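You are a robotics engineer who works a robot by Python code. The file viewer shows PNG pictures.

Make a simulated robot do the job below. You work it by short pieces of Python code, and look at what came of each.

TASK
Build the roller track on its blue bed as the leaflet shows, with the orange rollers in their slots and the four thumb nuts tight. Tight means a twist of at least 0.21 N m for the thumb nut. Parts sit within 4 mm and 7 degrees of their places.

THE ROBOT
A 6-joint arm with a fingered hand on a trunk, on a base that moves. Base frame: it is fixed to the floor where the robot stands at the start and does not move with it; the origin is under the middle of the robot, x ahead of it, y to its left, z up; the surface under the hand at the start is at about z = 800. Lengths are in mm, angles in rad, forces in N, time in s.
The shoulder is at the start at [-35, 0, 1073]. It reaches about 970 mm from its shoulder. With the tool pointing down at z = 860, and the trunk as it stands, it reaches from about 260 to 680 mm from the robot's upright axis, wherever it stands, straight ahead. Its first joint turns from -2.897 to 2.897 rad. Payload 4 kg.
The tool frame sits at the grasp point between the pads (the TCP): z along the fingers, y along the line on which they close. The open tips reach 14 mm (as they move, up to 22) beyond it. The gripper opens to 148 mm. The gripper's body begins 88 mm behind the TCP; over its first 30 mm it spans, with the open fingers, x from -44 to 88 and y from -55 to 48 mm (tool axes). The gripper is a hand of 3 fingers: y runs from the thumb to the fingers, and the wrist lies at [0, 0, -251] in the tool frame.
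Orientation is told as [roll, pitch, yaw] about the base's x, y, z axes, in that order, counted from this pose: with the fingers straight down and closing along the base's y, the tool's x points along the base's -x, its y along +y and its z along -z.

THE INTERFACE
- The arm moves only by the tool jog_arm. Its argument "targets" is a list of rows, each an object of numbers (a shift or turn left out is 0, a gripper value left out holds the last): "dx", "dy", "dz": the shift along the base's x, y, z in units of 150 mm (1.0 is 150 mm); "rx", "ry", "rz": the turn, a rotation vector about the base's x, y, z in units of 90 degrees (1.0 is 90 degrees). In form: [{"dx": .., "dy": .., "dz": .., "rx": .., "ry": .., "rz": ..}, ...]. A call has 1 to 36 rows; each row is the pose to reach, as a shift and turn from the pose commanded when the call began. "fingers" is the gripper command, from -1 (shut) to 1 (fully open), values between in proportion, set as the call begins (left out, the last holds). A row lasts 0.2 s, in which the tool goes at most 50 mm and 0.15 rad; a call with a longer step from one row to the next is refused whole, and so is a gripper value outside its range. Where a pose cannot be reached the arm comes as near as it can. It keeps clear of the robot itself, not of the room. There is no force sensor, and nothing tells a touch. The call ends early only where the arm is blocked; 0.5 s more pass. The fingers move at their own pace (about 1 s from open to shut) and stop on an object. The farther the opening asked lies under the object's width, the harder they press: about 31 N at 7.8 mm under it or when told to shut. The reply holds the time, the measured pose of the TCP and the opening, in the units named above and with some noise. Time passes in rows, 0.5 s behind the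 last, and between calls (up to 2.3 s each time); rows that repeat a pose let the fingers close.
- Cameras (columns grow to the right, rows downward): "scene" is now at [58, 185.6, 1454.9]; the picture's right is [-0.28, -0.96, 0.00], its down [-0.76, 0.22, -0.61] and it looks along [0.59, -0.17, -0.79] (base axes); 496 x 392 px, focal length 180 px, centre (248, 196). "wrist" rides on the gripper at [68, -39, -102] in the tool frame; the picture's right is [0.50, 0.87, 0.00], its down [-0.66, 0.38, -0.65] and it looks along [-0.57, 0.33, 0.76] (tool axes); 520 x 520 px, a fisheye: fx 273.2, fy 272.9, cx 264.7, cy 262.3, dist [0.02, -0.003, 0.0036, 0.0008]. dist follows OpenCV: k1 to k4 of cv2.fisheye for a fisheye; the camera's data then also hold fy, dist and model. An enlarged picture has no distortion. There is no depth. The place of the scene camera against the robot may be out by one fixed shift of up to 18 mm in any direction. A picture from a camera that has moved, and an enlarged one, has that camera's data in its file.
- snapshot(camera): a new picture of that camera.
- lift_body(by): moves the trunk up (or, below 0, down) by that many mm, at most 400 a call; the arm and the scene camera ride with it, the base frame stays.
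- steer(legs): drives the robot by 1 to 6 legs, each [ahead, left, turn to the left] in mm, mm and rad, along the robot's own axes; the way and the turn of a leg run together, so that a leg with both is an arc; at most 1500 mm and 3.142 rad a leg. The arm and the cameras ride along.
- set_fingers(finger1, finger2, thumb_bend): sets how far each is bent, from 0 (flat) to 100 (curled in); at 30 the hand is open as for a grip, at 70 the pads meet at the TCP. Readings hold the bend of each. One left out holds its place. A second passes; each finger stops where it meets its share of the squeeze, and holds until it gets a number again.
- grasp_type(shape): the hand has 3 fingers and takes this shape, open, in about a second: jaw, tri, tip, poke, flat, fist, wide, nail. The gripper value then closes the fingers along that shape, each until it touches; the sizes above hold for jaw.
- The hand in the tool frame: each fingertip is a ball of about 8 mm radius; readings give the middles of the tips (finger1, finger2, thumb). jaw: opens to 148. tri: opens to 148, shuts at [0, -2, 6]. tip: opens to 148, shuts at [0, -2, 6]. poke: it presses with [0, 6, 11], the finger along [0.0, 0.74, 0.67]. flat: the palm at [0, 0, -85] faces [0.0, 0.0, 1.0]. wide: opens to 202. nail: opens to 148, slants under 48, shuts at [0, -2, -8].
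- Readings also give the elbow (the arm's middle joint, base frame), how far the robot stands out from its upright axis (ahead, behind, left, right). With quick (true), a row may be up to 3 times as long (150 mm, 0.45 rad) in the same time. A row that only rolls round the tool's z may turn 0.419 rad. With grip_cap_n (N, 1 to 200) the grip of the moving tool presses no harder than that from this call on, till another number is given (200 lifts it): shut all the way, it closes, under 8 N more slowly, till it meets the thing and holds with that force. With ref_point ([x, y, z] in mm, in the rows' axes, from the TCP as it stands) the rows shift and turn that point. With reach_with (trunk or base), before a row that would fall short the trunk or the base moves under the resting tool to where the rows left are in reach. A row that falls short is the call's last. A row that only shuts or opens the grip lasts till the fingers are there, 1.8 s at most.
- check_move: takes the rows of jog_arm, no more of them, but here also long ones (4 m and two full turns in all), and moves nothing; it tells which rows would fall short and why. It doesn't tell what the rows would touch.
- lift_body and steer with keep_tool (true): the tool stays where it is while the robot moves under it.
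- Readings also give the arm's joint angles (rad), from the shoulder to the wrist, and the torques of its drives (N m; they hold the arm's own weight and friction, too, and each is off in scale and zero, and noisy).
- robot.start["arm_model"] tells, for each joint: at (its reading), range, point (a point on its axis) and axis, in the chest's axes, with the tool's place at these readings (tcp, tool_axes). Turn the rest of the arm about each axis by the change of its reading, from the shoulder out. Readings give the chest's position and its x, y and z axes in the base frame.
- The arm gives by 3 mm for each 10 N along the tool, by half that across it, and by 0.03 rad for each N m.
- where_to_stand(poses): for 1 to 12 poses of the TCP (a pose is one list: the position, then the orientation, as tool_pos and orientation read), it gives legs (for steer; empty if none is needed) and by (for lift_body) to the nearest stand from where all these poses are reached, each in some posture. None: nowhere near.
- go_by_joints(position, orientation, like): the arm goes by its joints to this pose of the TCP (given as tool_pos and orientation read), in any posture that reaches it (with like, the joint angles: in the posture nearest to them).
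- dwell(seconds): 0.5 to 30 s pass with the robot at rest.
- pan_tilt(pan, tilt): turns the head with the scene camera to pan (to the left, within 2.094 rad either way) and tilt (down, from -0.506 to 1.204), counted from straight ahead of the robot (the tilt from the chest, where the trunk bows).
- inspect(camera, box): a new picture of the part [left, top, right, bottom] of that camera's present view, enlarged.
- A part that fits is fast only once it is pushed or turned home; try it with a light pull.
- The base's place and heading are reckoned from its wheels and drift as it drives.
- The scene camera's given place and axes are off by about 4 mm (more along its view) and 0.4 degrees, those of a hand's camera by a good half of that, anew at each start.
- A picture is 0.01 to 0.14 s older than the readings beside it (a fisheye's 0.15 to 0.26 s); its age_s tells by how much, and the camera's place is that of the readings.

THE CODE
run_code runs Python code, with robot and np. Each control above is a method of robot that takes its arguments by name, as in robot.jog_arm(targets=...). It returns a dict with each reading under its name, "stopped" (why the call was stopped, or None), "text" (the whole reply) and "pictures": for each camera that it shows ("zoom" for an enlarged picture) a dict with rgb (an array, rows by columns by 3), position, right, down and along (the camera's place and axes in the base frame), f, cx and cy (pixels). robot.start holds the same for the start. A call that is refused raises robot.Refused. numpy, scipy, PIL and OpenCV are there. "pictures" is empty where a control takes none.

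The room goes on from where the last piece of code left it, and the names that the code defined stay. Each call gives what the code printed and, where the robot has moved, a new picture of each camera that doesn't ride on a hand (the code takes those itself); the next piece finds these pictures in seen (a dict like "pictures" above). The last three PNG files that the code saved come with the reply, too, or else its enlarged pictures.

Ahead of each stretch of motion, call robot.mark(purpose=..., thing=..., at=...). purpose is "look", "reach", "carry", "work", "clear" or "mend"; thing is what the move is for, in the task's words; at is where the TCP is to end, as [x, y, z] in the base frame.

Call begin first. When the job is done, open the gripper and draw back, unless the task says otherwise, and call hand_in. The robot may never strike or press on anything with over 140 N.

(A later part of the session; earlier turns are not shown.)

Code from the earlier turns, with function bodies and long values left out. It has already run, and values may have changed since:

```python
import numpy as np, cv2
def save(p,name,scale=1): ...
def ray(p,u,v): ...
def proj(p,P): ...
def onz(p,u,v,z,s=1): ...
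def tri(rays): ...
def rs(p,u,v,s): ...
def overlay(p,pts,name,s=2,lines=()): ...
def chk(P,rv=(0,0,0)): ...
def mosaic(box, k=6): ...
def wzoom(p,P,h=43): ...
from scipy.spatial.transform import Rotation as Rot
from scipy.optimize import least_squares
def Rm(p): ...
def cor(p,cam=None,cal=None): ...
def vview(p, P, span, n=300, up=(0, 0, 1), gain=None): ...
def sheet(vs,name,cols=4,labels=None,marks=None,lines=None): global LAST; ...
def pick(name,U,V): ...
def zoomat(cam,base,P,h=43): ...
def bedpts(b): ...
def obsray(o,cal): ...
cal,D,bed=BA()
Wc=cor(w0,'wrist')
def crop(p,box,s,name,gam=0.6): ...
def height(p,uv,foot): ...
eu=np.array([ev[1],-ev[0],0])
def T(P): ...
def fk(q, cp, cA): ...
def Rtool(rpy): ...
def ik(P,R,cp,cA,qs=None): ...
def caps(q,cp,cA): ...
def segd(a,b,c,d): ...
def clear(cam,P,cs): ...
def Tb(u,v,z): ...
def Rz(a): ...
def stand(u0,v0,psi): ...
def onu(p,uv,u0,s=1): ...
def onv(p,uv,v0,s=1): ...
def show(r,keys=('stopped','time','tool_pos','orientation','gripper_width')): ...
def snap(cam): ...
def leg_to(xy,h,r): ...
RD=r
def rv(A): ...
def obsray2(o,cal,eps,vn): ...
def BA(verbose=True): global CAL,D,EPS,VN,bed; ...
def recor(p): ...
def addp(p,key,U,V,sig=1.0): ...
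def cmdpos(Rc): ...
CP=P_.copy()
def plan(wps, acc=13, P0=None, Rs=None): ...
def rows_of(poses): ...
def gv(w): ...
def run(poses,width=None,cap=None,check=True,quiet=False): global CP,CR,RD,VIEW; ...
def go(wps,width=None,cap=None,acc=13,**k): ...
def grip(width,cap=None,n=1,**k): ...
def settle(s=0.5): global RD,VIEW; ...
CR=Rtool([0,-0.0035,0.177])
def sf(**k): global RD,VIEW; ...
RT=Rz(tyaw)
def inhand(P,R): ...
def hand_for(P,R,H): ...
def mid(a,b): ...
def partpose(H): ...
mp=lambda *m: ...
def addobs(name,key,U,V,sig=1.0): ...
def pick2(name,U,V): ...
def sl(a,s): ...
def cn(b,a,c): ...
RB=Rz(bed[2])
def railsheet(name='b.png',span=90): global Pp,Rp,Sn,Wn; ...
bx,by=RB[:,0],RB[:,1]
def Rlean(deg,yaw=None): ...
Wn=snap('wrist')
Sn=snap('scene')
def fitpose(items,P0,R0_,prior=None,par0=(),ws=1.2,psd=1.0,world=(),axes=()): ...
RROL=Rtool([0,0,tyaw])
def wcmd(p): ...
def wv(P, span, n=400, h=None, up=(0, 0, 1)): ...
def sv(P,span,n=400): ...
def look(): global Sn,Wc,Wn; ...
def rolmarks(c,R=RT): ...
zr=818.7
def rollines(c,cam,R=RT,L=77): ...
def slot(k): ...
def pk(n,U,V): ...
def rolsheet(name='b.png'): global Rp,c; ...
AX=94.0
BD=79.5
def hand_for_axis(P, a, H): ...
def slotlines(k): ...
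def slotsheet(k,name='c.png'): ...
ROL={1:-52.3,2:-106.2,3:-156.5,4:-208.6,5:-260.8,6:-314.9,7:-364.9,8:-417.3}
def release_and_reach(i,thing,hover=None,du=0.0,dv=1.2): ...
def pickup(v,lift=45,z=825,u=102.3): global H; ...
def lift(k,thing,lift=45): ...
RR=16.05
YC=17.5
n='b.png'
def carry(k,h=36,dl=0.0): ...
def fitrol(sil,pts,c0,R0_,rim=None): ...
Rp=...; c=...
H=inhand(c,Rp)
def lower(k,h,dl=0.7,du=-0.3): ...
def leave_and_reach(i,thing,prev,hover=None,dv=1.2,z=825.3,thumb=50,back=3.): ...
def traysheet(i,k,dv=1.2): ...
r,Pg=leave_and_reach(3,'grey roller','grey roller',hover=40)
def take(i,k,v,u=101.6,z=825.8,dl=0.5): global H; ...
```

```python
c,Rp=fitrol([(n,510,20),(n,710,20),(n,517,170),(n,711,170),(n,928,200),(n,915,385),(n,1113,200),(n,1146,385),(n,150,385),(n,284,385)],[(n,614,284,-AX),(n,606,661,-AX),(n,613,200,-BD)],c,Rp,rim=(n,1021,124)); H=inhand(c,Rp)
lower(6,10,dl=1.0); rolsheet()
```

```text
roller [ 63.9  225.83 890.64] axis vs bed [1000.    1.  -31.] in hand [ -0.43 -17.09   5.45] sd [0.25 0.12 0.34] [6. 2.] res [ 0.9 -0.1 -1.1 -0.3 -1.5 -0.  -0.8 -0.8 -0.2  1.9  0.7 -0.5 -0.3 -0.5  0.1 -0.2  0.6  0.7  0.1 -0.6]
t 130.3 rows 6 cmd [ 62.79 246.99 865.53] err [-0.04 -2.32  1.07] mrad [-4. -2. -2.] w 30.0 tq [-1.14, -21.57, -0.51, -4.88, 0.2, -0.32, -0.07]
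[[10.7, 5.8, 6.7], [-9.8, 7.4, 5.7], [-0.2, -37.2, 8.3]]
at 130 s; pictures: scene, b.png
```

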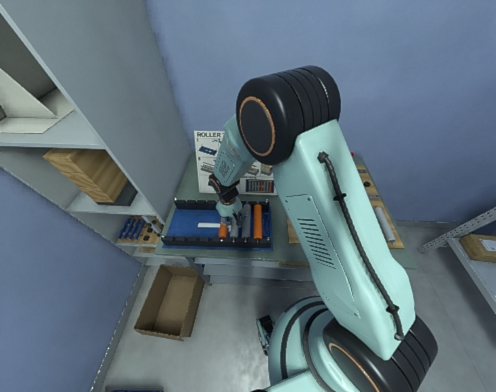

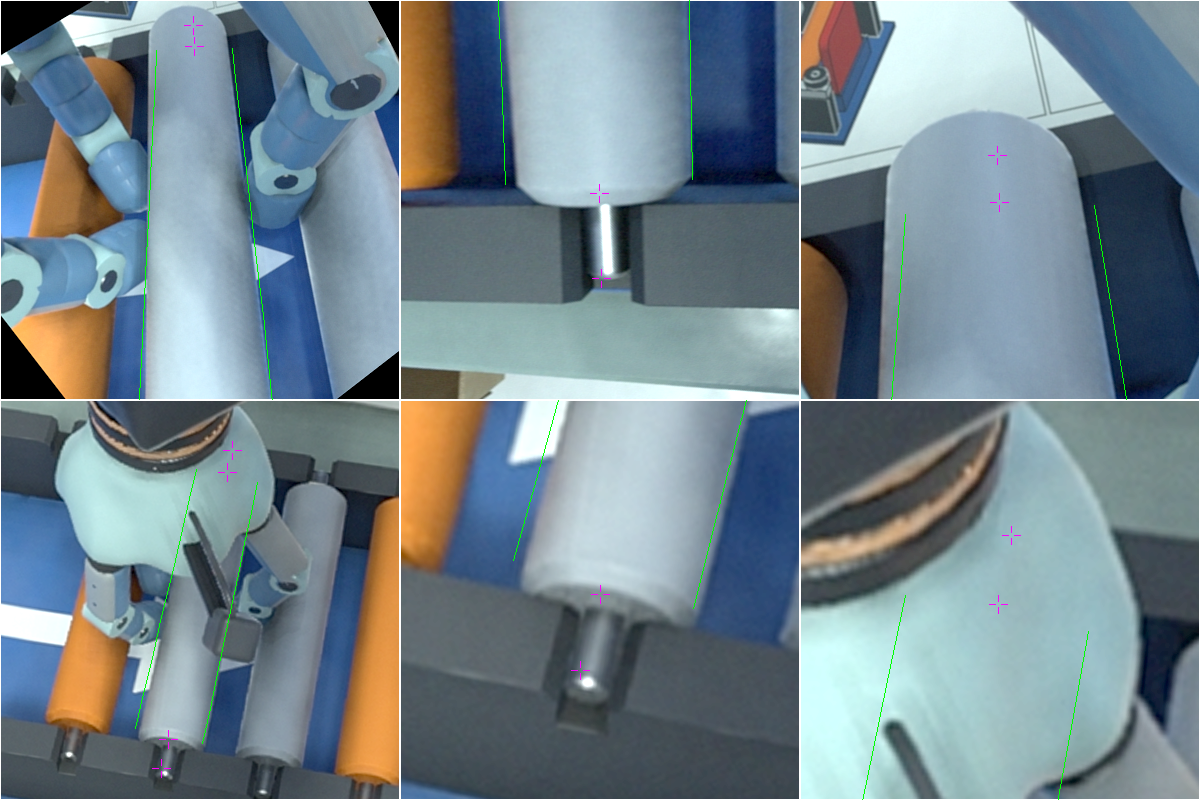

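```python
r,Pg=leave_and_reach(4,'grey roller','grey roller',hover=40,dv=0.5,back=0.); print(r['fingertips'],r['bend']); traysheet(4,6,dv=0.5)
```

```text
t 131.8 None [[8.0, 4.8, 5.7], [-10.8, 5.3, 3.8], [0.5, -45.7, 6.7]] [69.0, 68.0, 44.0] 36.1
t 135.5 rows 17 cmd [ 101.8 -190.6  865.3] err [ 0.14 -0.64  0.3 ] mrad [2. 1. 1.] w 51.8 tq [1.22, -20.96, -0.51, -3.71, 0.01, 0.07, -0.02]
[[9.9, 6.5, 5.5], [-10.6, 5.7, 5.7], [0.2, -60.6, 7.7]] [68.0, 68.0, 46.0]
at 136 s; pictures: scene, b.png
```

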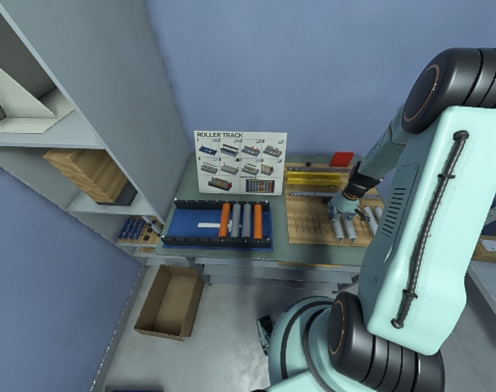

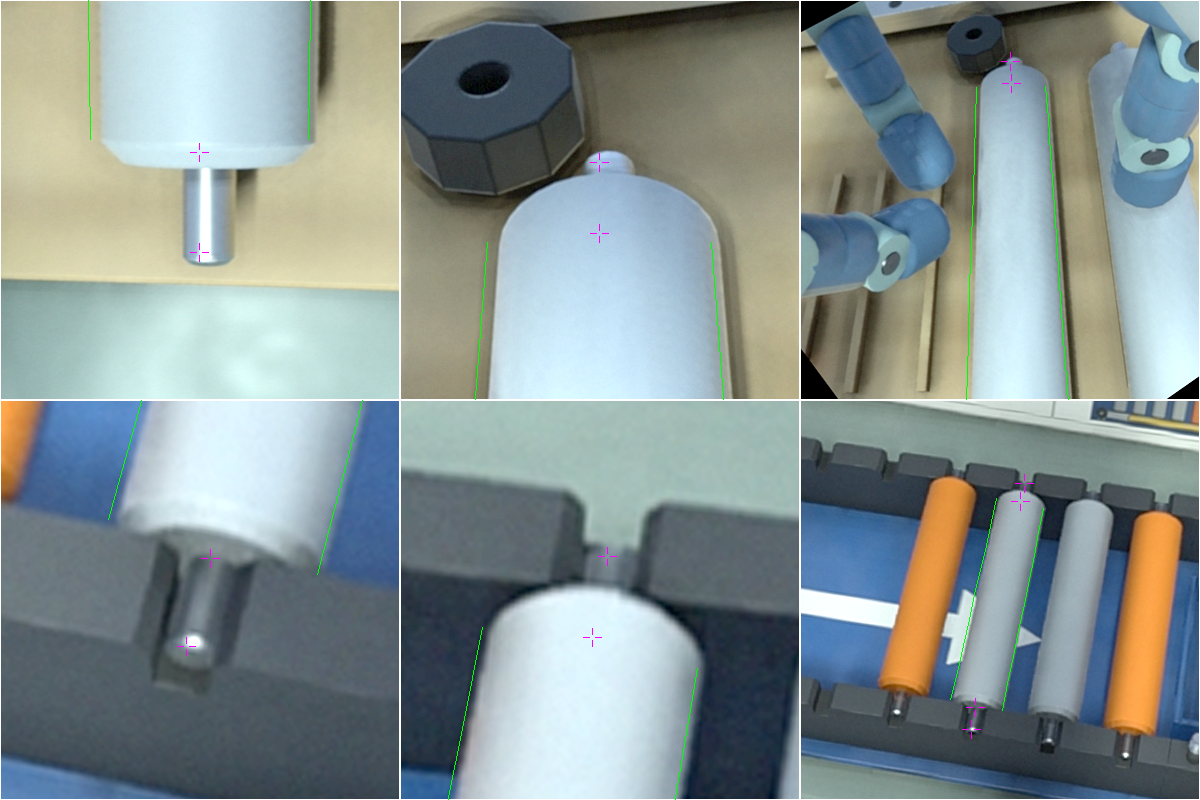

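```python
def take(i,k,v,u=101.6,z=825.5,dl=0.5):
    global H
    if abs(RD['fingertips'][2][1]+46)>2.5: sf(thumb_bend=50)
    Pg=Tb(u,v+YC,z)
    go([(Pg+[0,0,25],None,10,4),(Pg,None,9)],cap=20)
    sf(thumb_bend=66)
    H=(np.array([-0.3,-15.5,6.5]),CR.T@RT)
    robot.mark(purpose='carry',thing='grey roller',at=(slot(k)+15*by+[0,0,13]).round().tolist())
    Pt,Rt_=hand_for_axis(slot(k)+[0,0,36]-0.5*bx+dl*by,bx,H)
    r=go([(CP+[0,0,30],None,11,10),(np.r_[CP[:2],925],None,30,40),(np.r_[Pt[:2],925],Rt_,45,25),(Pt,None,20)],acc=9); print(r['fingertips'],r['bend']); settle(); rolsheet()
take(4,4,-209.2,u=101)
```

```text
t 136.4 None [[9.9, 6.5, 5.5], [-10.6, 5.7, 5.7], [-0.2, -45.2, 6.0]] [68.0, 68.0, 50.0] 36.5
t 138.1 rows 6 cmd [ 101.  -191.7  825.5] err [ 0.75  0.42 -0.1 ] mrad [-0. -1.  1.] w 36.1 tq [2.1, -21.32, -0.56, -3.47, -0.23, -0.12, 0.06]
t 139.1 None [[10.6, 6.3, 4.9], [-10.6, 5.7, 5.7], [0.0, -37.0, 8.8]] [68.0, 68.0, 57.0] 29.4
t 143.9 rows 22 cmd [ 60.29 338.87 892.59] err [-0.6  -0.78 -1.59] mrad [-0. -3. -4.] w 29.1 tq [-1.04, -24.78, -0.43, -5.26, 0.1, 0.16, -0.09]
[[10.6, 6.3, 4.9], [-10.6, 5.7, 5.7], [0.0, -37.0, 8.8]] [69.0, 68.0, 57.0]
settled err [-0.5  -0.76 -1.39] mrad [-0. -3. -4.] w 29.1 tq [-1.25, -24.78, -0.1, -5.7, 0.05, 0.19, 0.04]
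at 144 s; pictures: scene, b.png
```

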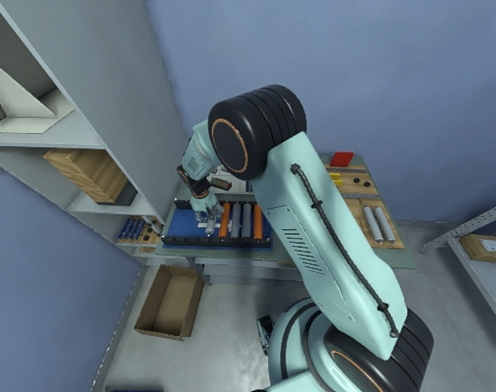

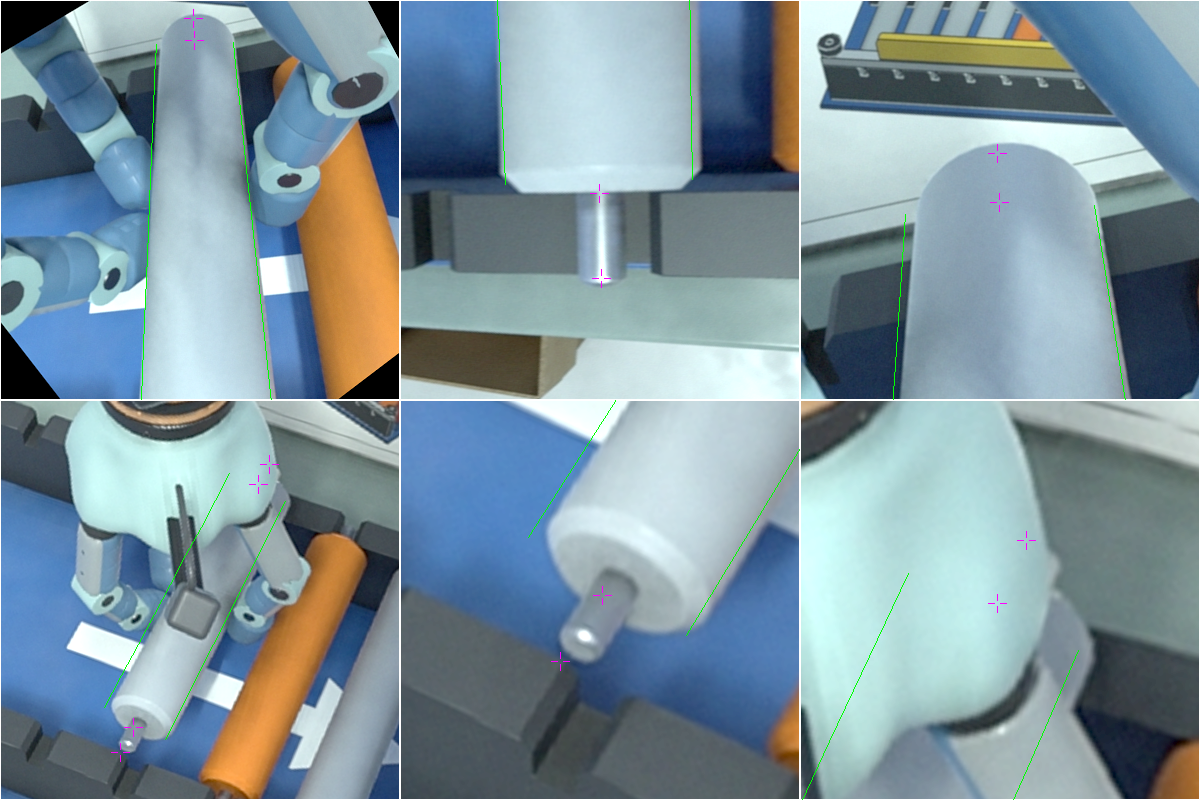

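```python
c,Rp=fitrol([(n,496,20),(n,701,20),(n,500,160),(n,702,160),(n,916,220),(n,902,385),(n,1100,220),(n,1128,385),(n,141,385),(n,275,385)],[(n,602,281,-AX),(n,579,643,-AX),(n,601,191,-BD)],c,Rp,rim=(n,1008,142)); H=inhand(c,Rp)
lower(4,7,dl=1.2); rolsheet('a.png')
assert abs(RD['tool_pos'][2]-CP[2])<2.5
r,Pg=leave_and_reach(5,'grey roller','grey roller',hover=40,dv=0.3,back=2.,thumb=51); print(r['fingertips'],r['bend']); traysheet(5,4,dv=0.3)
```

```text
roller [ 62.55 322.14 888.17] axis vs bed [997.  12. -77.] in hand [ -1.78 -16.78   4.42] sd [0.22 0.11 0.32] [5. 2.] res [ 0.5  1.5  0.3  0.3 -0.3 -0.2 -0.1 -0.8 -1.3 -0.7  0.9  0.1 -0.2 -0.5  0.9 -0.1  0.3 -0.2 -0.1 -0.3]
t 146.5 rows 8 cmd [ 58.82 340.83 861.38] err [-0.5  -0.03 -0.08] mrad [5. 3. 2.] w 28.9 tq [-1.08, -23.59, -0.37, -4.94, 0.04, 0.12, -0.02]
[[10.6, 6.3, 4.9], [-10.6, 5.7, 5.7], [0.0, -37.0, 8.8]]
t 147.8 None [[10.7, 6.6, 6.3], [-10.6, 5.7, 5.7], [0.3, -44.9, 8.9]] [68.0, 68.0, 42.0] 36.2
t 152.5 rows 21 cmd [ 101.8 -243.   865.3] err [-0.39 -1.59 -0.1 ] mrad [-0. -2.  2.] w 51.3 tq [1.77, -20.74, -0.34, -3.87, -0.02, 0.05, -0.14]
[[10.7, 6.6, 6.3], [-10.6, 5.7, 5.7], [0.2, -60.4, 9.5]] [68.0, 68.0, 50.0]
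at 152 s; pictures: scene, a.png, b.png
```

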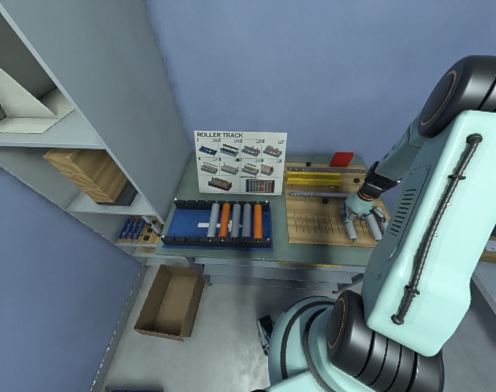

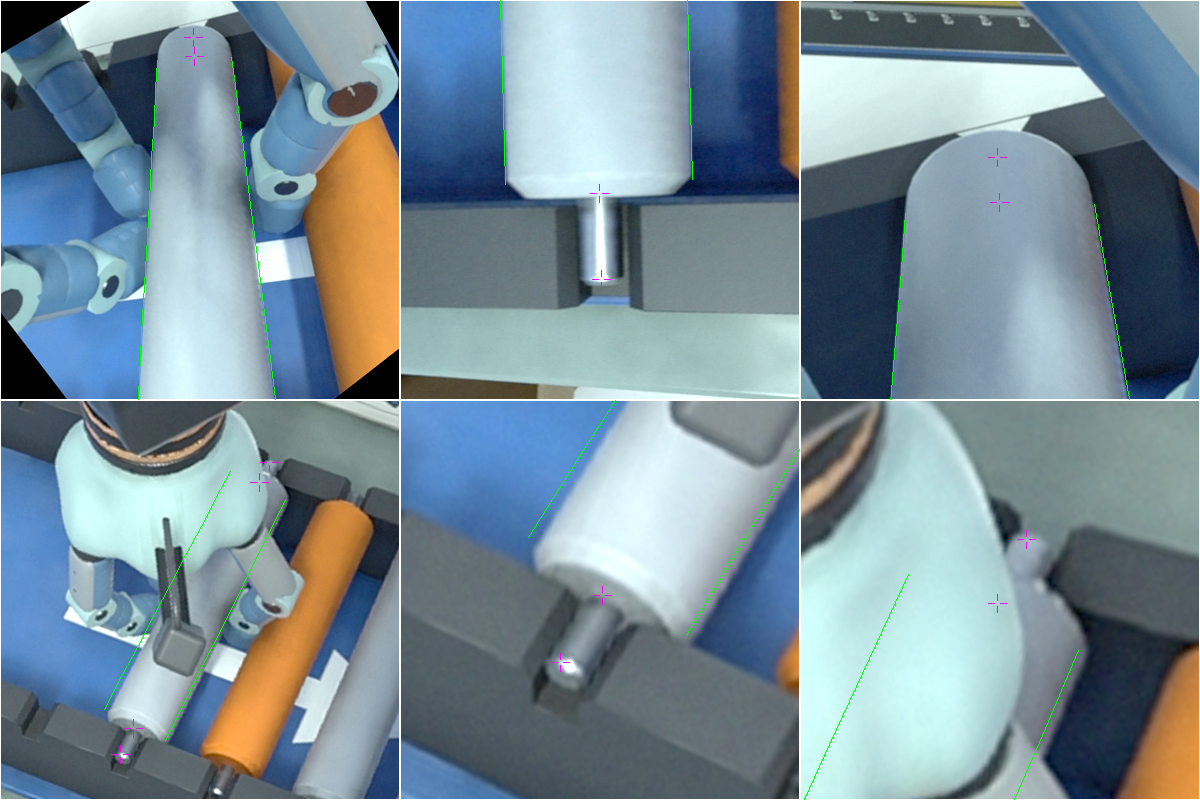

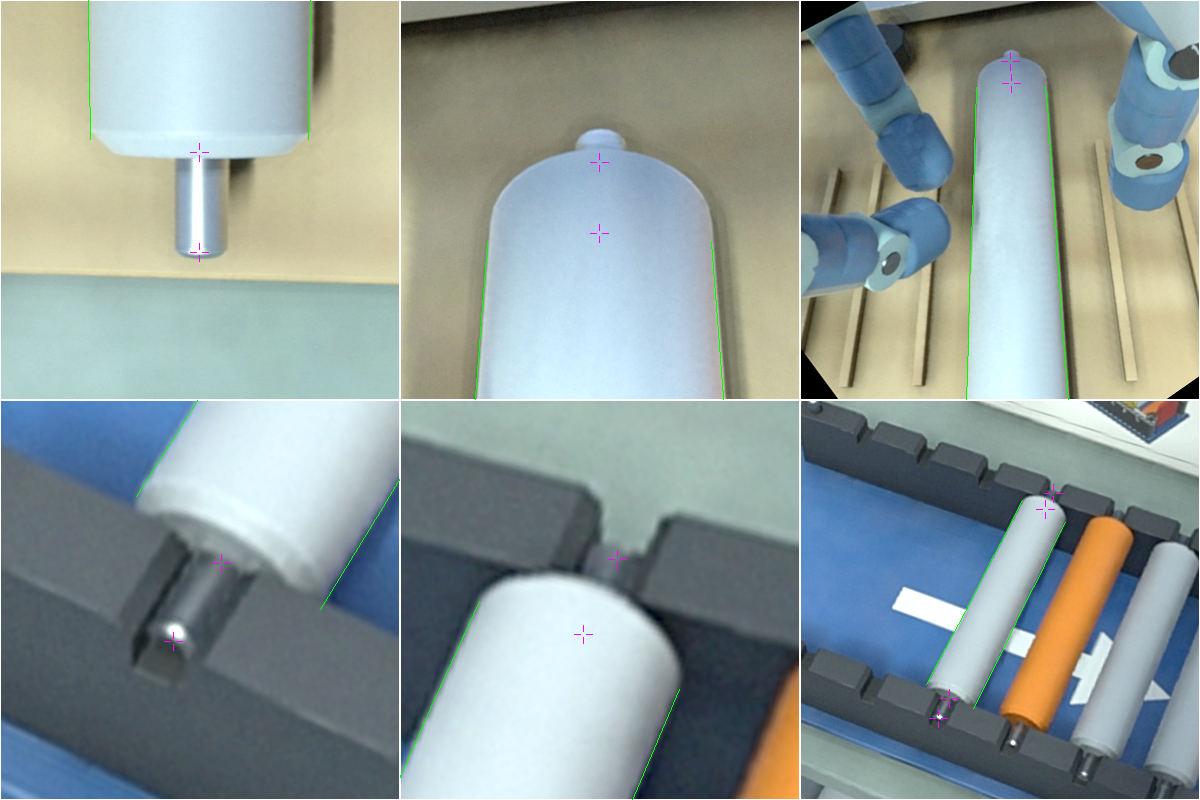

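```python
take(5,3,ROL[5]+0.1,u=101.8)
```

```text
t 153.4 None [[10.7, 6.6, 6.3], [-10.6, 5.7, 5.7], [-0.3, -45.9, 5.6]] [68.0, 68.0, 50.0] 37.1
t 154.9 rows 6 cmd [ 101.8 -243.2  825.5] err [ 0.32 -1.98  1.2 ] mrad [-0. -2.  2.] w 36.7 tq [1.26, -22.22, -0.24, -4.04, 0.06, 0.07, -0.05]
t 156.0 None [[10.6, 7.8, 6.2], [-9.8, 6.9, 7.5], [-1.1, -35.1, 10.9]] [67.0, 67.0, 61.0] 28.5
t 161.3 rows 25 cmd [ 58.97 385.85 892.59] err [1.12 1.01 0.11] mrad [-2.  0. -3.] w 27.4 tq [-1.81, -26.46, 0.02, -5.52, 0.03, 0.12, -0.04]
[[10.0, 4.7, 6.8], [-8.8, 5.1, 4.9], [-0.1, -36.2, 11.9]] [68.0, 69.0, 61.0]
settled err [0.94 0.87 0.21] mrad [-2.  0. -3.] w 27.4 tq [-1.75, -25.45, -0.38, -5.68, 0.02, 0.15, -0.13]
at 162 s; pictures: scene, b.png
```

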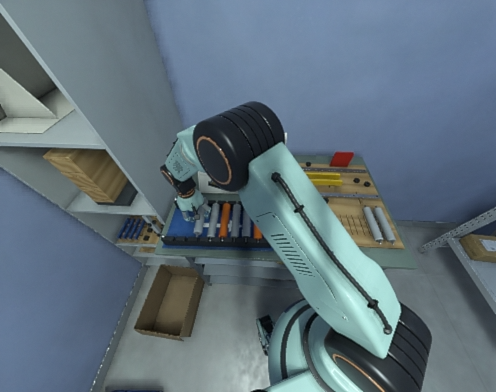

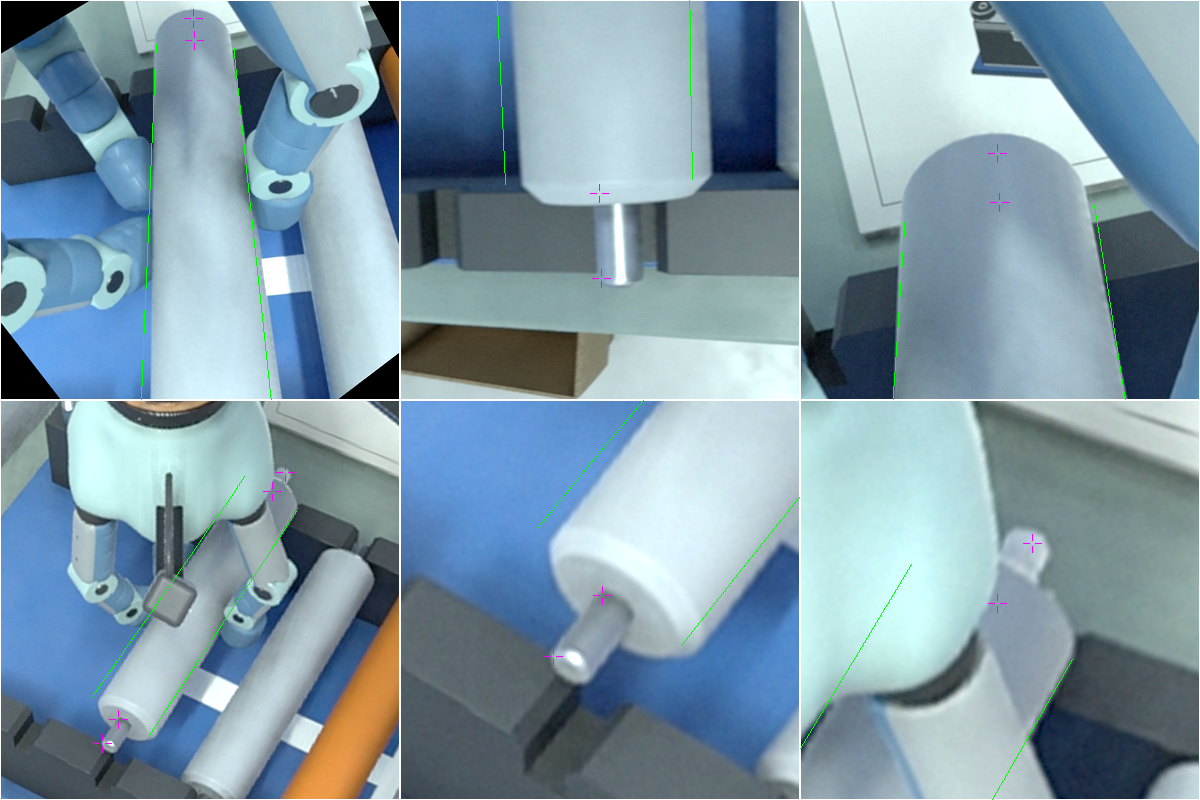

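```python
c,Rp=fitrol([(n,512,20),(n,708,20),(n,521,170),(n,712,165),(n,902,220),(n,893,385),(n,1089,220),(n,1121,385),(n,151,385),(n,280,385)],[(n,620,280,-AX),(n,569,664,-AX),(n,618,198,-BD),(n,1027,541,AX)],c,Rp,rim=(n,994,133)); H=inhand(c,Rp)
Pc=Tb(150,555,830)
sheet([vview(zoomat('wrist',Wn,Pc,110),Pc,420,750),vview(zoomat('scene',Sn,Pc,70),Pc,420,750)],'c.png',cols=2,marks=[[D['s4t'],D['c4']]]*2)
lower(3,7,dl=0.8); rolsheet('a.png')
assert abs(RD['tool_pos'][2]-CP[2])<2.5
r,Pg=leave_and_reach(7,'grey roller','grey roller',hover=40,dv=0.8,back=2.,thumb=51); print(r['fingertips'],r['bend']); traysheet(7,3,dv=0.8)
```

```text
roller [ 59.78 369.25 886.81] axis vs bed [999.  31. -12.] in hand [ -0.34 -16.61   5.78] sd [0.25 0.11 0.33] [6. 2.] res [-0.4  1.8  0.3  0.3 -2.   0.6 -0.5 -1.3 -0.4 -0.8  1.1 -0.3 -0.3  0.2  0.3  0.2 -0.1  0.5  0.1 -0.3 -0.2 -0.3 -0.5]
t 163.3 rows 6 cmd [ 59.53 387.28 862.87] err [-0.2  -0.15 -1.07] mrad [ 0. -3.  5.] w 27.4 tq [-2.19, -26.51, -0.27, -5.29, 0.02, 0.06, 0.01]
[[11.9, 4.6, 6.5], [-8.8, 5.1, 4.9], [-0.1, -36.2, 11.9]]
t 164.6 None [[10.3, 6.2, 5.9], [-9.7, 5.9, 5.9], [0.4, -47.8, 9.0]] [68.0, 68.0, 42.0] 40.3
t 169.9 rows 24 cmd [ 101.8 -346.6  865.3] err [-0.37 -0.96  1.5 ] mrad [3. 2. 2.] w 66.0 tq [1.65, -21.7, -0.14, -4.63, 0.04, -0.04, -0.06]
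[[10.3, 6.2, 5.9], [-9.7, 5.9, 5.9], [0.7, -73.5, 5.7]] [68.0, 68.0, 37.0]
at 170 s; pictures: scene, c.png, a.png, b.png
```

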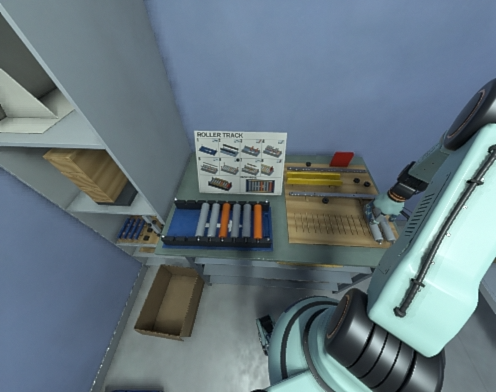

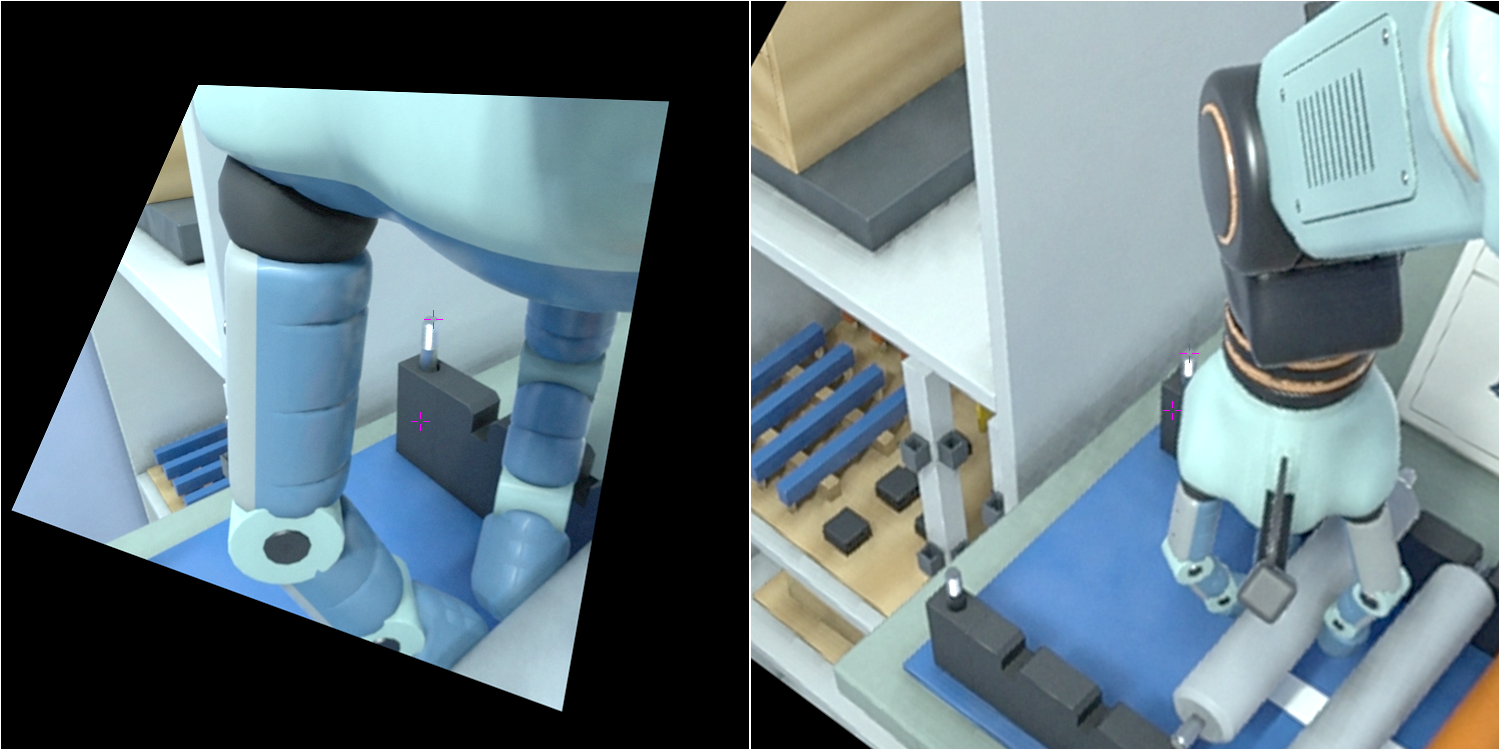

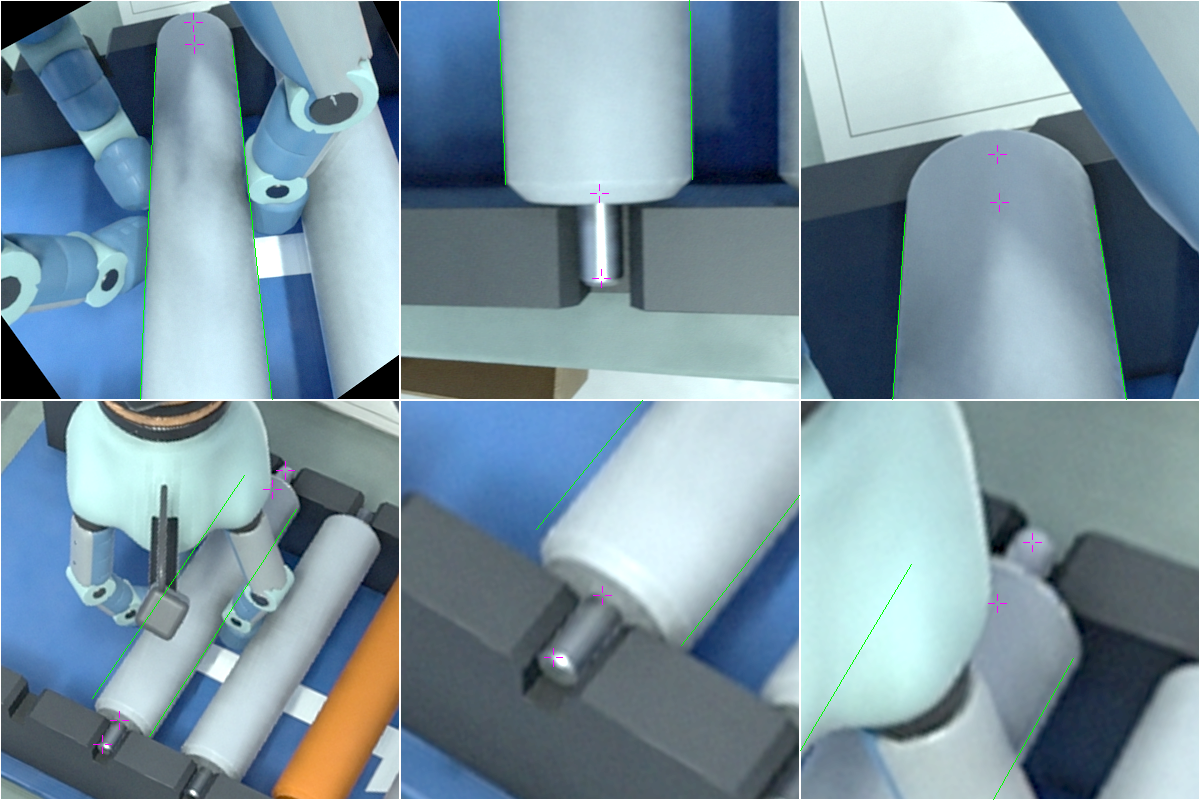

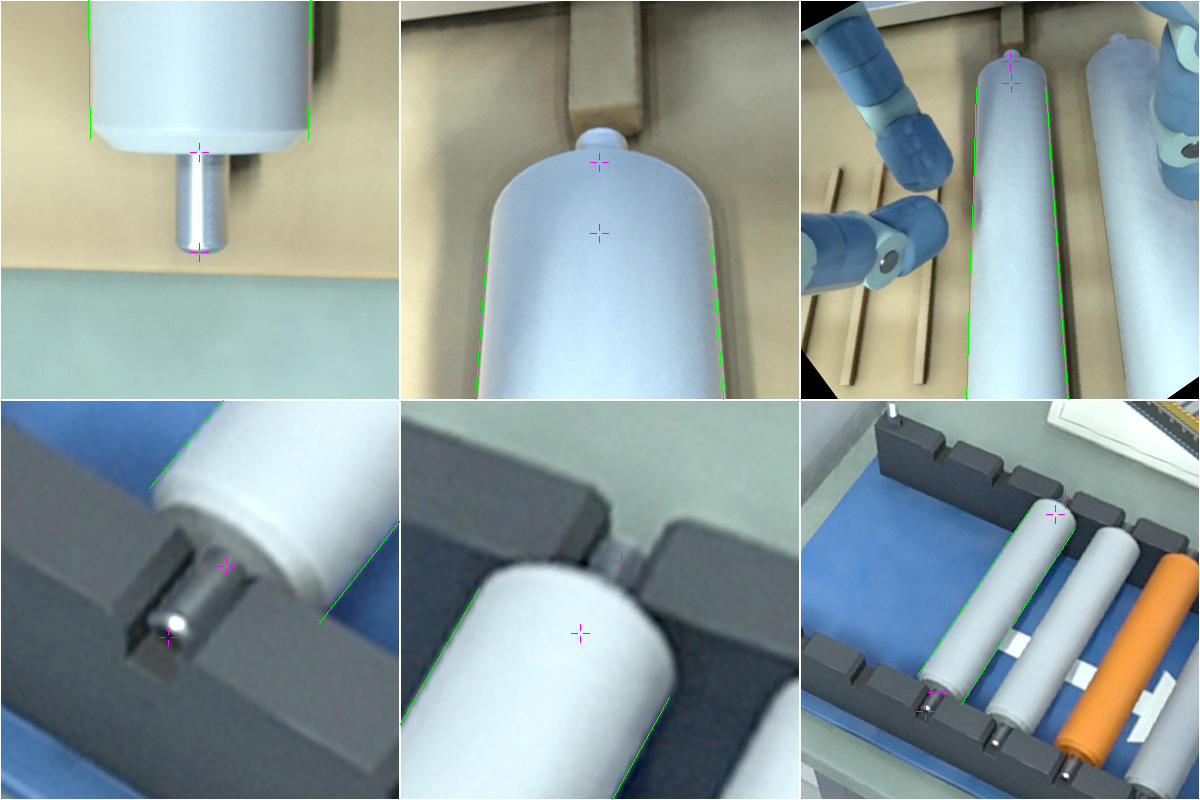

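```python
def vint(r1,r2):
    (o1,d1),(o2,d2)=r1,r2; t=np.linalg.solve(np.c_[d1[:2],-d2[:2]],(o2-o1)[:2]); return o1+t[0]*d1
for w,s in (((213,320),(995,380)),((189,150),(963,20))): print('inner edge',T(vint(pk('c.png',*w),pk('c.png',*s))))
P,e=tri([pk('c.png',186,263),pk('c.png',874,250)]); print('box corner',T(P),e)
u0=T(vint(pk('c.png',213,320),pk('c.png',995,380)))[0]
for uv in ((978,20),(1017,480)): o,d=pk('c.png',*uv); print('outer edge',T(o+d*(u0-T(o)[0])/(d@eu)))
take(7,2,ROL[7]+0.5,u=102.2,z=825)
```

```text
inner edge [ 71.66 576.39 879.1 ]
inner edge [ 75.51 581.16 952.75]
box corner [107.13 709.5  859.14] [1.16, 1.16]
outer edge [  71.66  567.73 1105.96]
outer edge [ 71.66 565.53 800.94]
t 170.8 None [[10.3, 6.2, 5.9], [-9.7, 5.9, 5.9], [-0.4, -46.2, 6.2]] [68.0, 68.0, 50.0] 37.8
t 172.5 rows 6 cmd [ 102.2 -346.9  825. ] err [0.73 0.1  0.7 ] mrad [1. 3. 2.] w 36.5 tq [1.87, -24.0, 0.07, -4.12, -0.08, 0.0, 0.01]
t 173.8 None [[9.7, 5.9, 7.5], [-10.6, 5.8, 6.9], [-0.1, -37.6, 11.7]] [68.0, 68.0, 61.0] 29.0
t 179.9 rows 28 cmd [ 57.65 432.83 892.59] err [-0.23 -0.58  1.31] mrad [-1. -1. -2.] w 28.6 tq [-1.61, -26.93, -0.32, -6.01, 0.03, 0.31, -0.06]
[[9.4, 5.7, 5.7], [-10.4, 6.2, 5.8], [1.4, -35.4, 11.4]] [68.0, 68.0, 62.0]
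settled err [-0.31 -0.69  1.31] mrad [-3. -1. -2.] w 28.6 tq [-2.17, -27.36, 0.23, -5.59, -0.01, 0.19, 0.02]
at 180 s; pictures: scene, b.png
```

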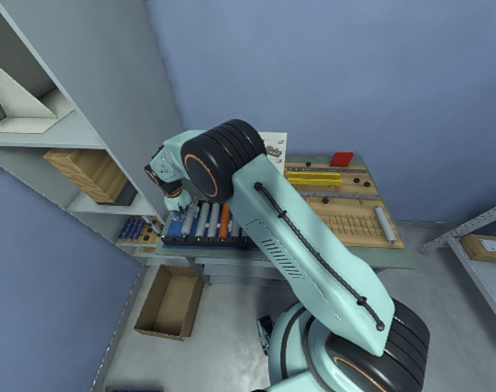

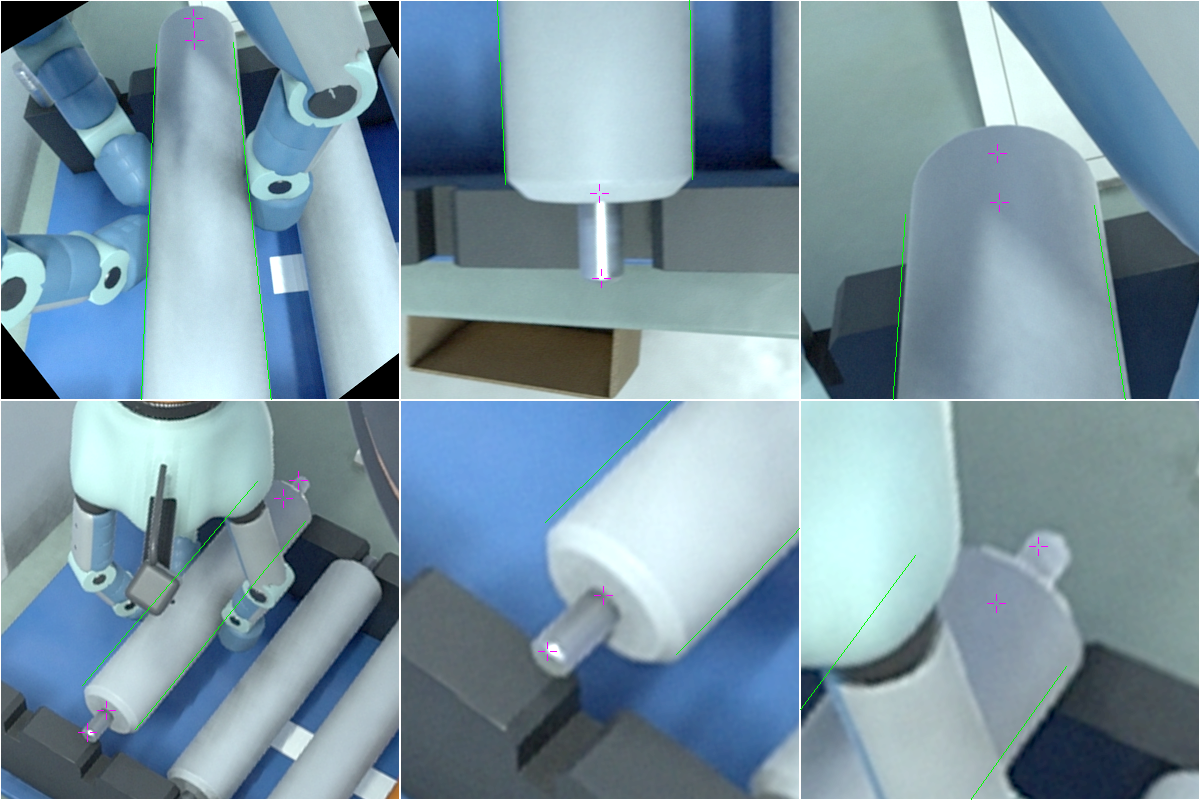

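```python
c,Rp=fitrol([(n,499,20),(n,692,20),(n,506,170),(n,693,165),(n,908,220),(n,895,385),(n,1102,220),(n,1128,385),(n,143,385),(n,271,385)],[(n,601,274,-AX),(n,549,655,-AX),(n,600,196,-BD),(n,1048,549,AX)],c,Rp,rim=(n,1005,125)); H=inhand(c,Rp)
lower(2,7,dl=0.8); rolsheet('a.png')
assert abs(RD['tool_pos'][2]-CP[2])<2.5
r,Pg=leave_and_reach(8,'grey roller','grey roller',hover=40,dv=0.5,back=2.,thumb=51); print(r['fingertips'],r['bend']); traysheet(8,2,dv=0.5)
```

```text
roller [ 58.75 416.75 886.93] axis vs bed [1000.   -5.    6.] in hand [ -0.64 -16.1    5.67] sd [0.28 0.11 0.33] [6. 2.] res [ 0.8  0.1  0.   0.   0.4  1.4  0.7  0.4 -0.7  0.7  0.4 -1.5 -0.4 -0.3  0.5  0.   0.2  0.6  0.1 -0.6  0.6 -0.3  0.6]
t 181.8 rows 6 cmd [ 57.44 433.72 862.76] err [-0.32 -0.31  0.64] mrad [-4. -4.  4.] w 28.6 tq [-1.46, -27.63, -0.42, -5.39, -0.04, 0.1, -0.05]
[[9.4, 5.7, 5.7], [-10.4, 6.2, 5.8], [1.4, -35.4, 11.4]]
t 183.0 None [[9.4, 5.7, 5.7], [-9.6, 6.8, 5.9], [0.0, -46.8, 9.4]] [68.0, 68.0, 42.0] 39.2
t 188.7 rows 26 cmd [ 101.8 -399.3  865.3] err [ 1.05  0.65 -0.4 ] mrad [2. 4. 5.] w 64.6 tq [2.2, -24.59, -0.17, -4.75, 0.0, 0.01, -0.11]
[[9.4, 5.7, 5.7], [-9.6, 6.8, 5.9], [0.1, -73.1, 5.6]] [68.0, 68.0, 37.0]
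at 189 s; pictures: scene, a.png, b.png
```

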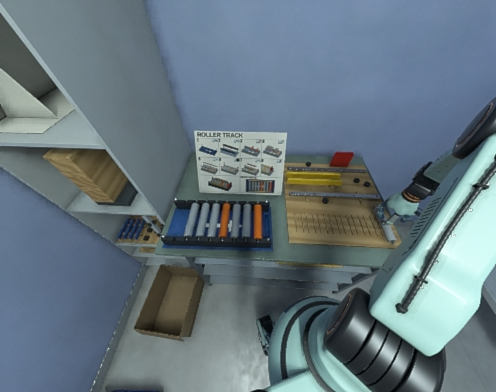

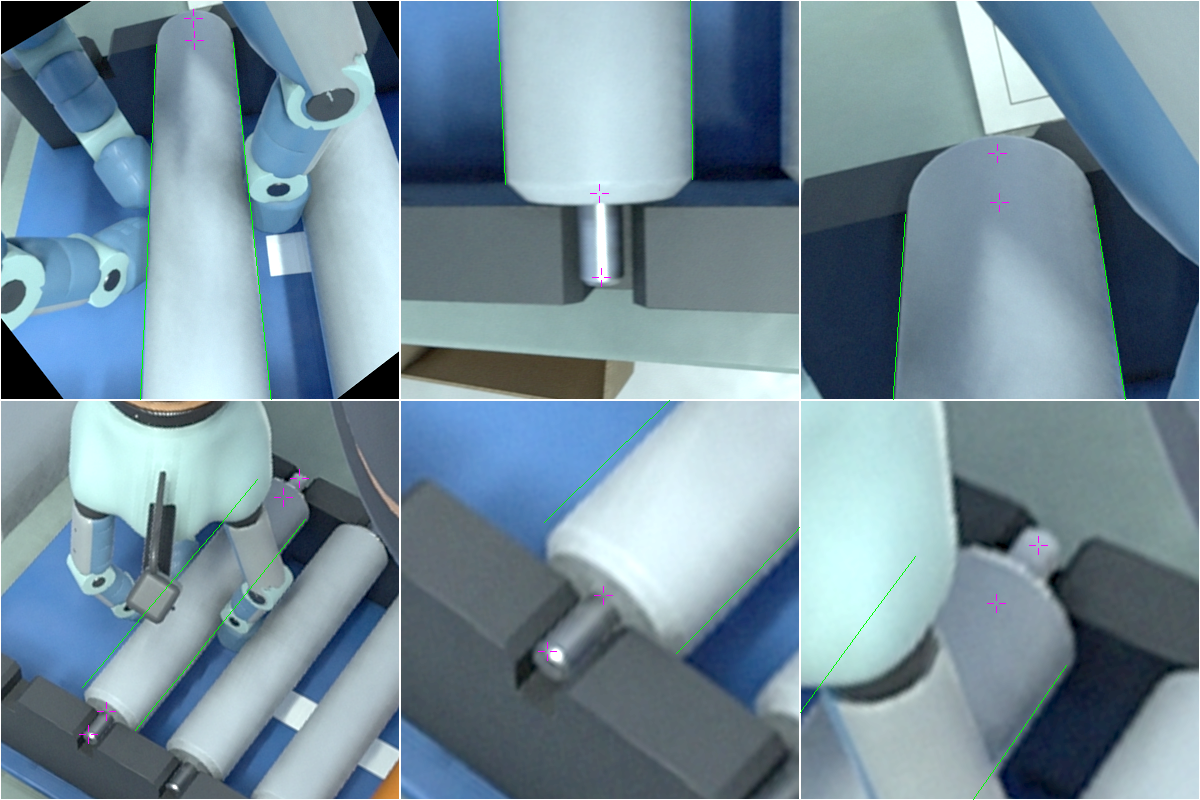

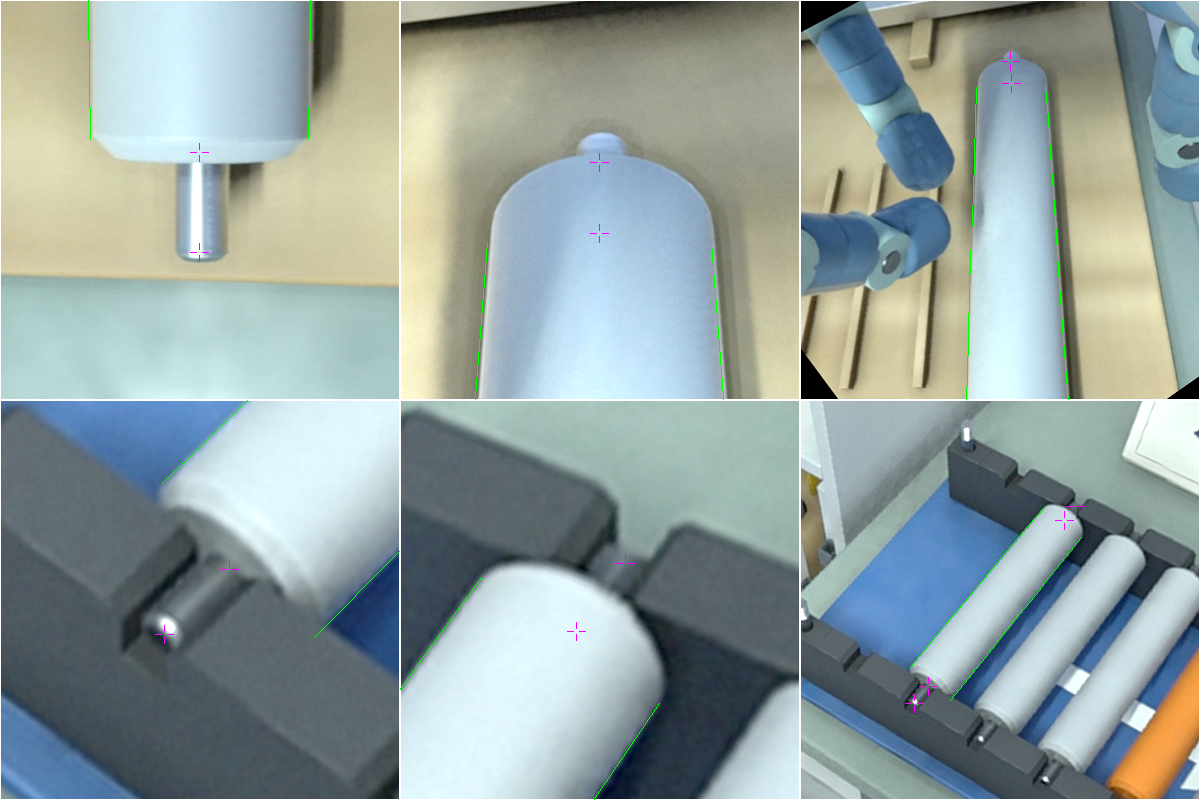

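```python
import inspect as _i
print(T(CP), ROL, zr)
print(RD['text'] if 'text' in RD else RD)
```

```text
[ 101.8 -399.3  865.3] {1: -52.3, 2: -106.2, 3: -156.5, 4: -208.6, 5: -260.8, 6: -314.9, 7: -364.9, 8: -417.3} 818.7
time: 188.7
tool_pos: [438.0, -400.4, 864.9]
orientation: [0.001, 0.004, -0.164]
gripper_width: 64.6
shape: fingers
bend: [68.0, 68.0, 37.0]
fingertips: [[9.4, 5.7, 5.7], [-9.6, 6.8, 5.9], [0.1, -73.1, 5.6]]
joint angles: [1.03, 0.785, 0.0, 1.655, 0.145, 0.654, -2.37]
joint torques: [2.2, -24.59, -0.17, -4.75, 0.0, 0.01, -0.11]
elbow: [299.0, -206.2, 1370.2]
joints allow a turn about the tool's z of: [5.411, -0.524]
trunk travel left (down, up): [-295.0, 22.0]
robot x, y, heading: [95.1, 13.5, 0.176]
stands out: [317.0, 260.0, 351.0, 547.0]
chest position: [53.2, 3.6, 1150.4]
chest axes: [[0.9786, 0.1758, -0.1066], [-0.1768, 0.9842, 0.0], [0.1049, 0.0189, 0.9943]]
head pan, tilt: [-0.286, 0.913]
at 189 s; pictures: none, as the robot has not moved
```

```python
robot.mark(purpose='reach',thing='grey roller',at=Tb(101.4,ROL[8]+0.2+YC,825.3).round().tolist())
take(8,1,ROL[8]+0.2,u=101.4,z=825.3)
```

```text
t 189.6 None [[9.4, 5.7, 5.7], [-9.6, 6.8, 5.9], [0.4, -45.4, 6.2]] [68.0, 68.0, 50.0] 36.7
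t 191.1 rows 6 cmd [ 101.4 -399.6  825.3] err [-0.72 -0.63 -0.2 ] mrad [1. 3. 5.] w 36.7 tq [1.81, -24.71, -0.2, -4.47, 0.07, 0.01, 0.03]
t 192.2 None [[11.1, 6.8, 5.9], [-10.3, 7.0, 6.7], [-0.5, -35.4, 10.5]] [67.0, 67.0, 61.0] 28.6
t 198.6 rows 30 cmd [ 56.33 479.81 892.59] err [ 0.62 -1.38 -0.09] mrad [ 3. -5. -2.] w 28.2 tq [-1.81, -28.85, -0.14, -6.4, -0.04, 0.05, -0.01]
[[11.3, 8.1, 5.5], [-10.0, 8.2, 6.9], [0.0, -33.5, 10.9]] [67.0, 67.0, 62.0]
settled err [ 0.63 -1.48  0.01] mrad [ 3. -5. -2.] w 28.2 tq [-2.38, -29.39, -0.19, -6.79, -0.05, 0.12, -0.05]
at 199 s; pictures: scene, b.png
```

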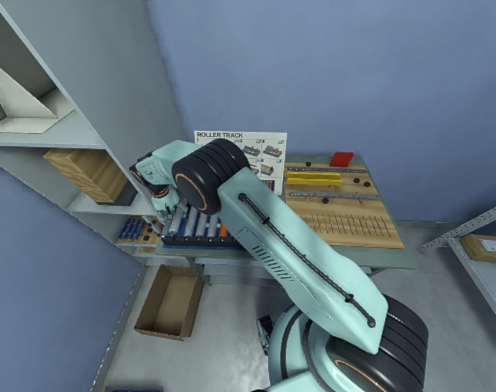

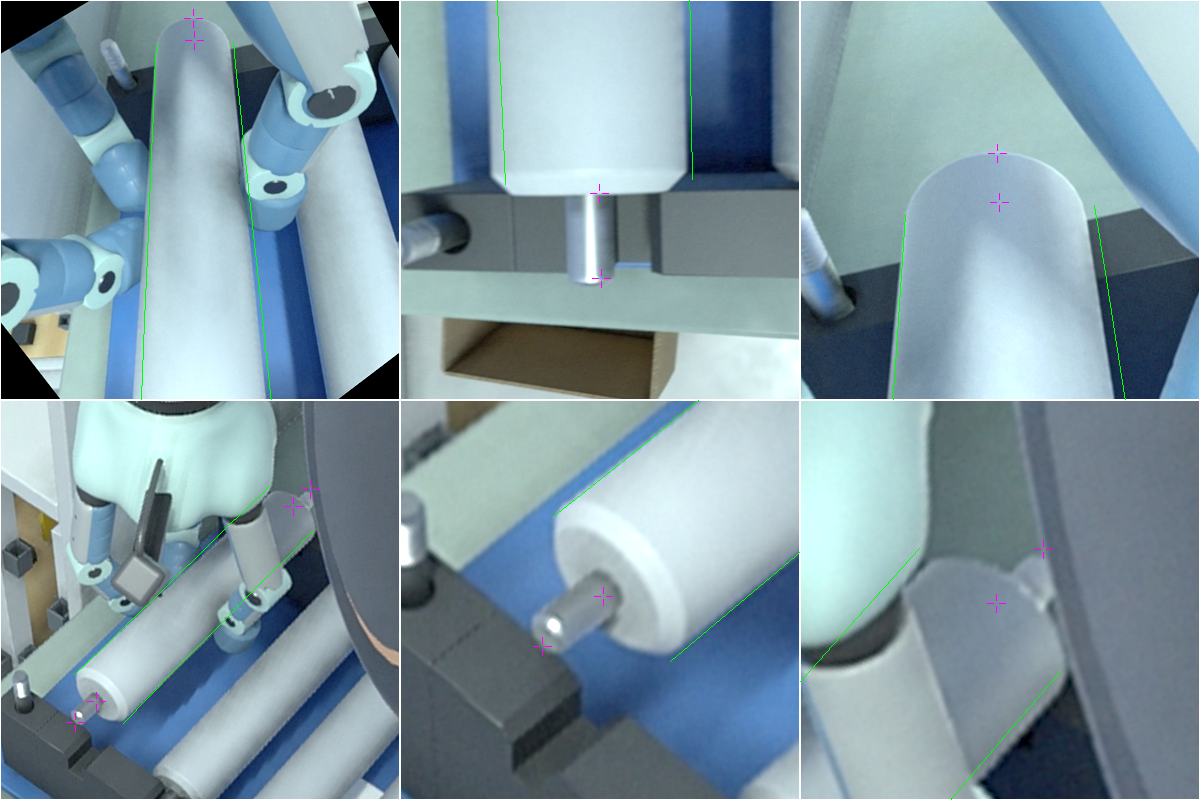

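```python
n='b.png'
c,Rp=fitrol([(n,490,20),(n,491,165),(n,686,20),(n,686,165),(n,905,228),(n,890,390),(n,1087,218),(n,1114,390),(n,680,413),(n,760,582)],[(n,591,278,-AX),(n,553,628,-AX),(n,590,192,-BD)],c,Rp,rim=(n,993,153))
print(T(slot(1)))
```

```text
roller [ 57.93 465.63 885.05] axis vs bed [999.   7. -49.] in hand [ -1.2  -14.22   7.54] sd [0.25 0.13 0.42] [7. 2.] res [ 0.6  3.7  1.9 -0.1  0.1  0.7 -0.2  0.1 -4.5  5.6  1.6  0.5 -0.2 -0.6 -0.7 -0.6  0.9 -0.5 -0.2 -0. ]
[ 57.58 463.84 850.09]
at 199 s; pictures: none, as the robot has not moved
```

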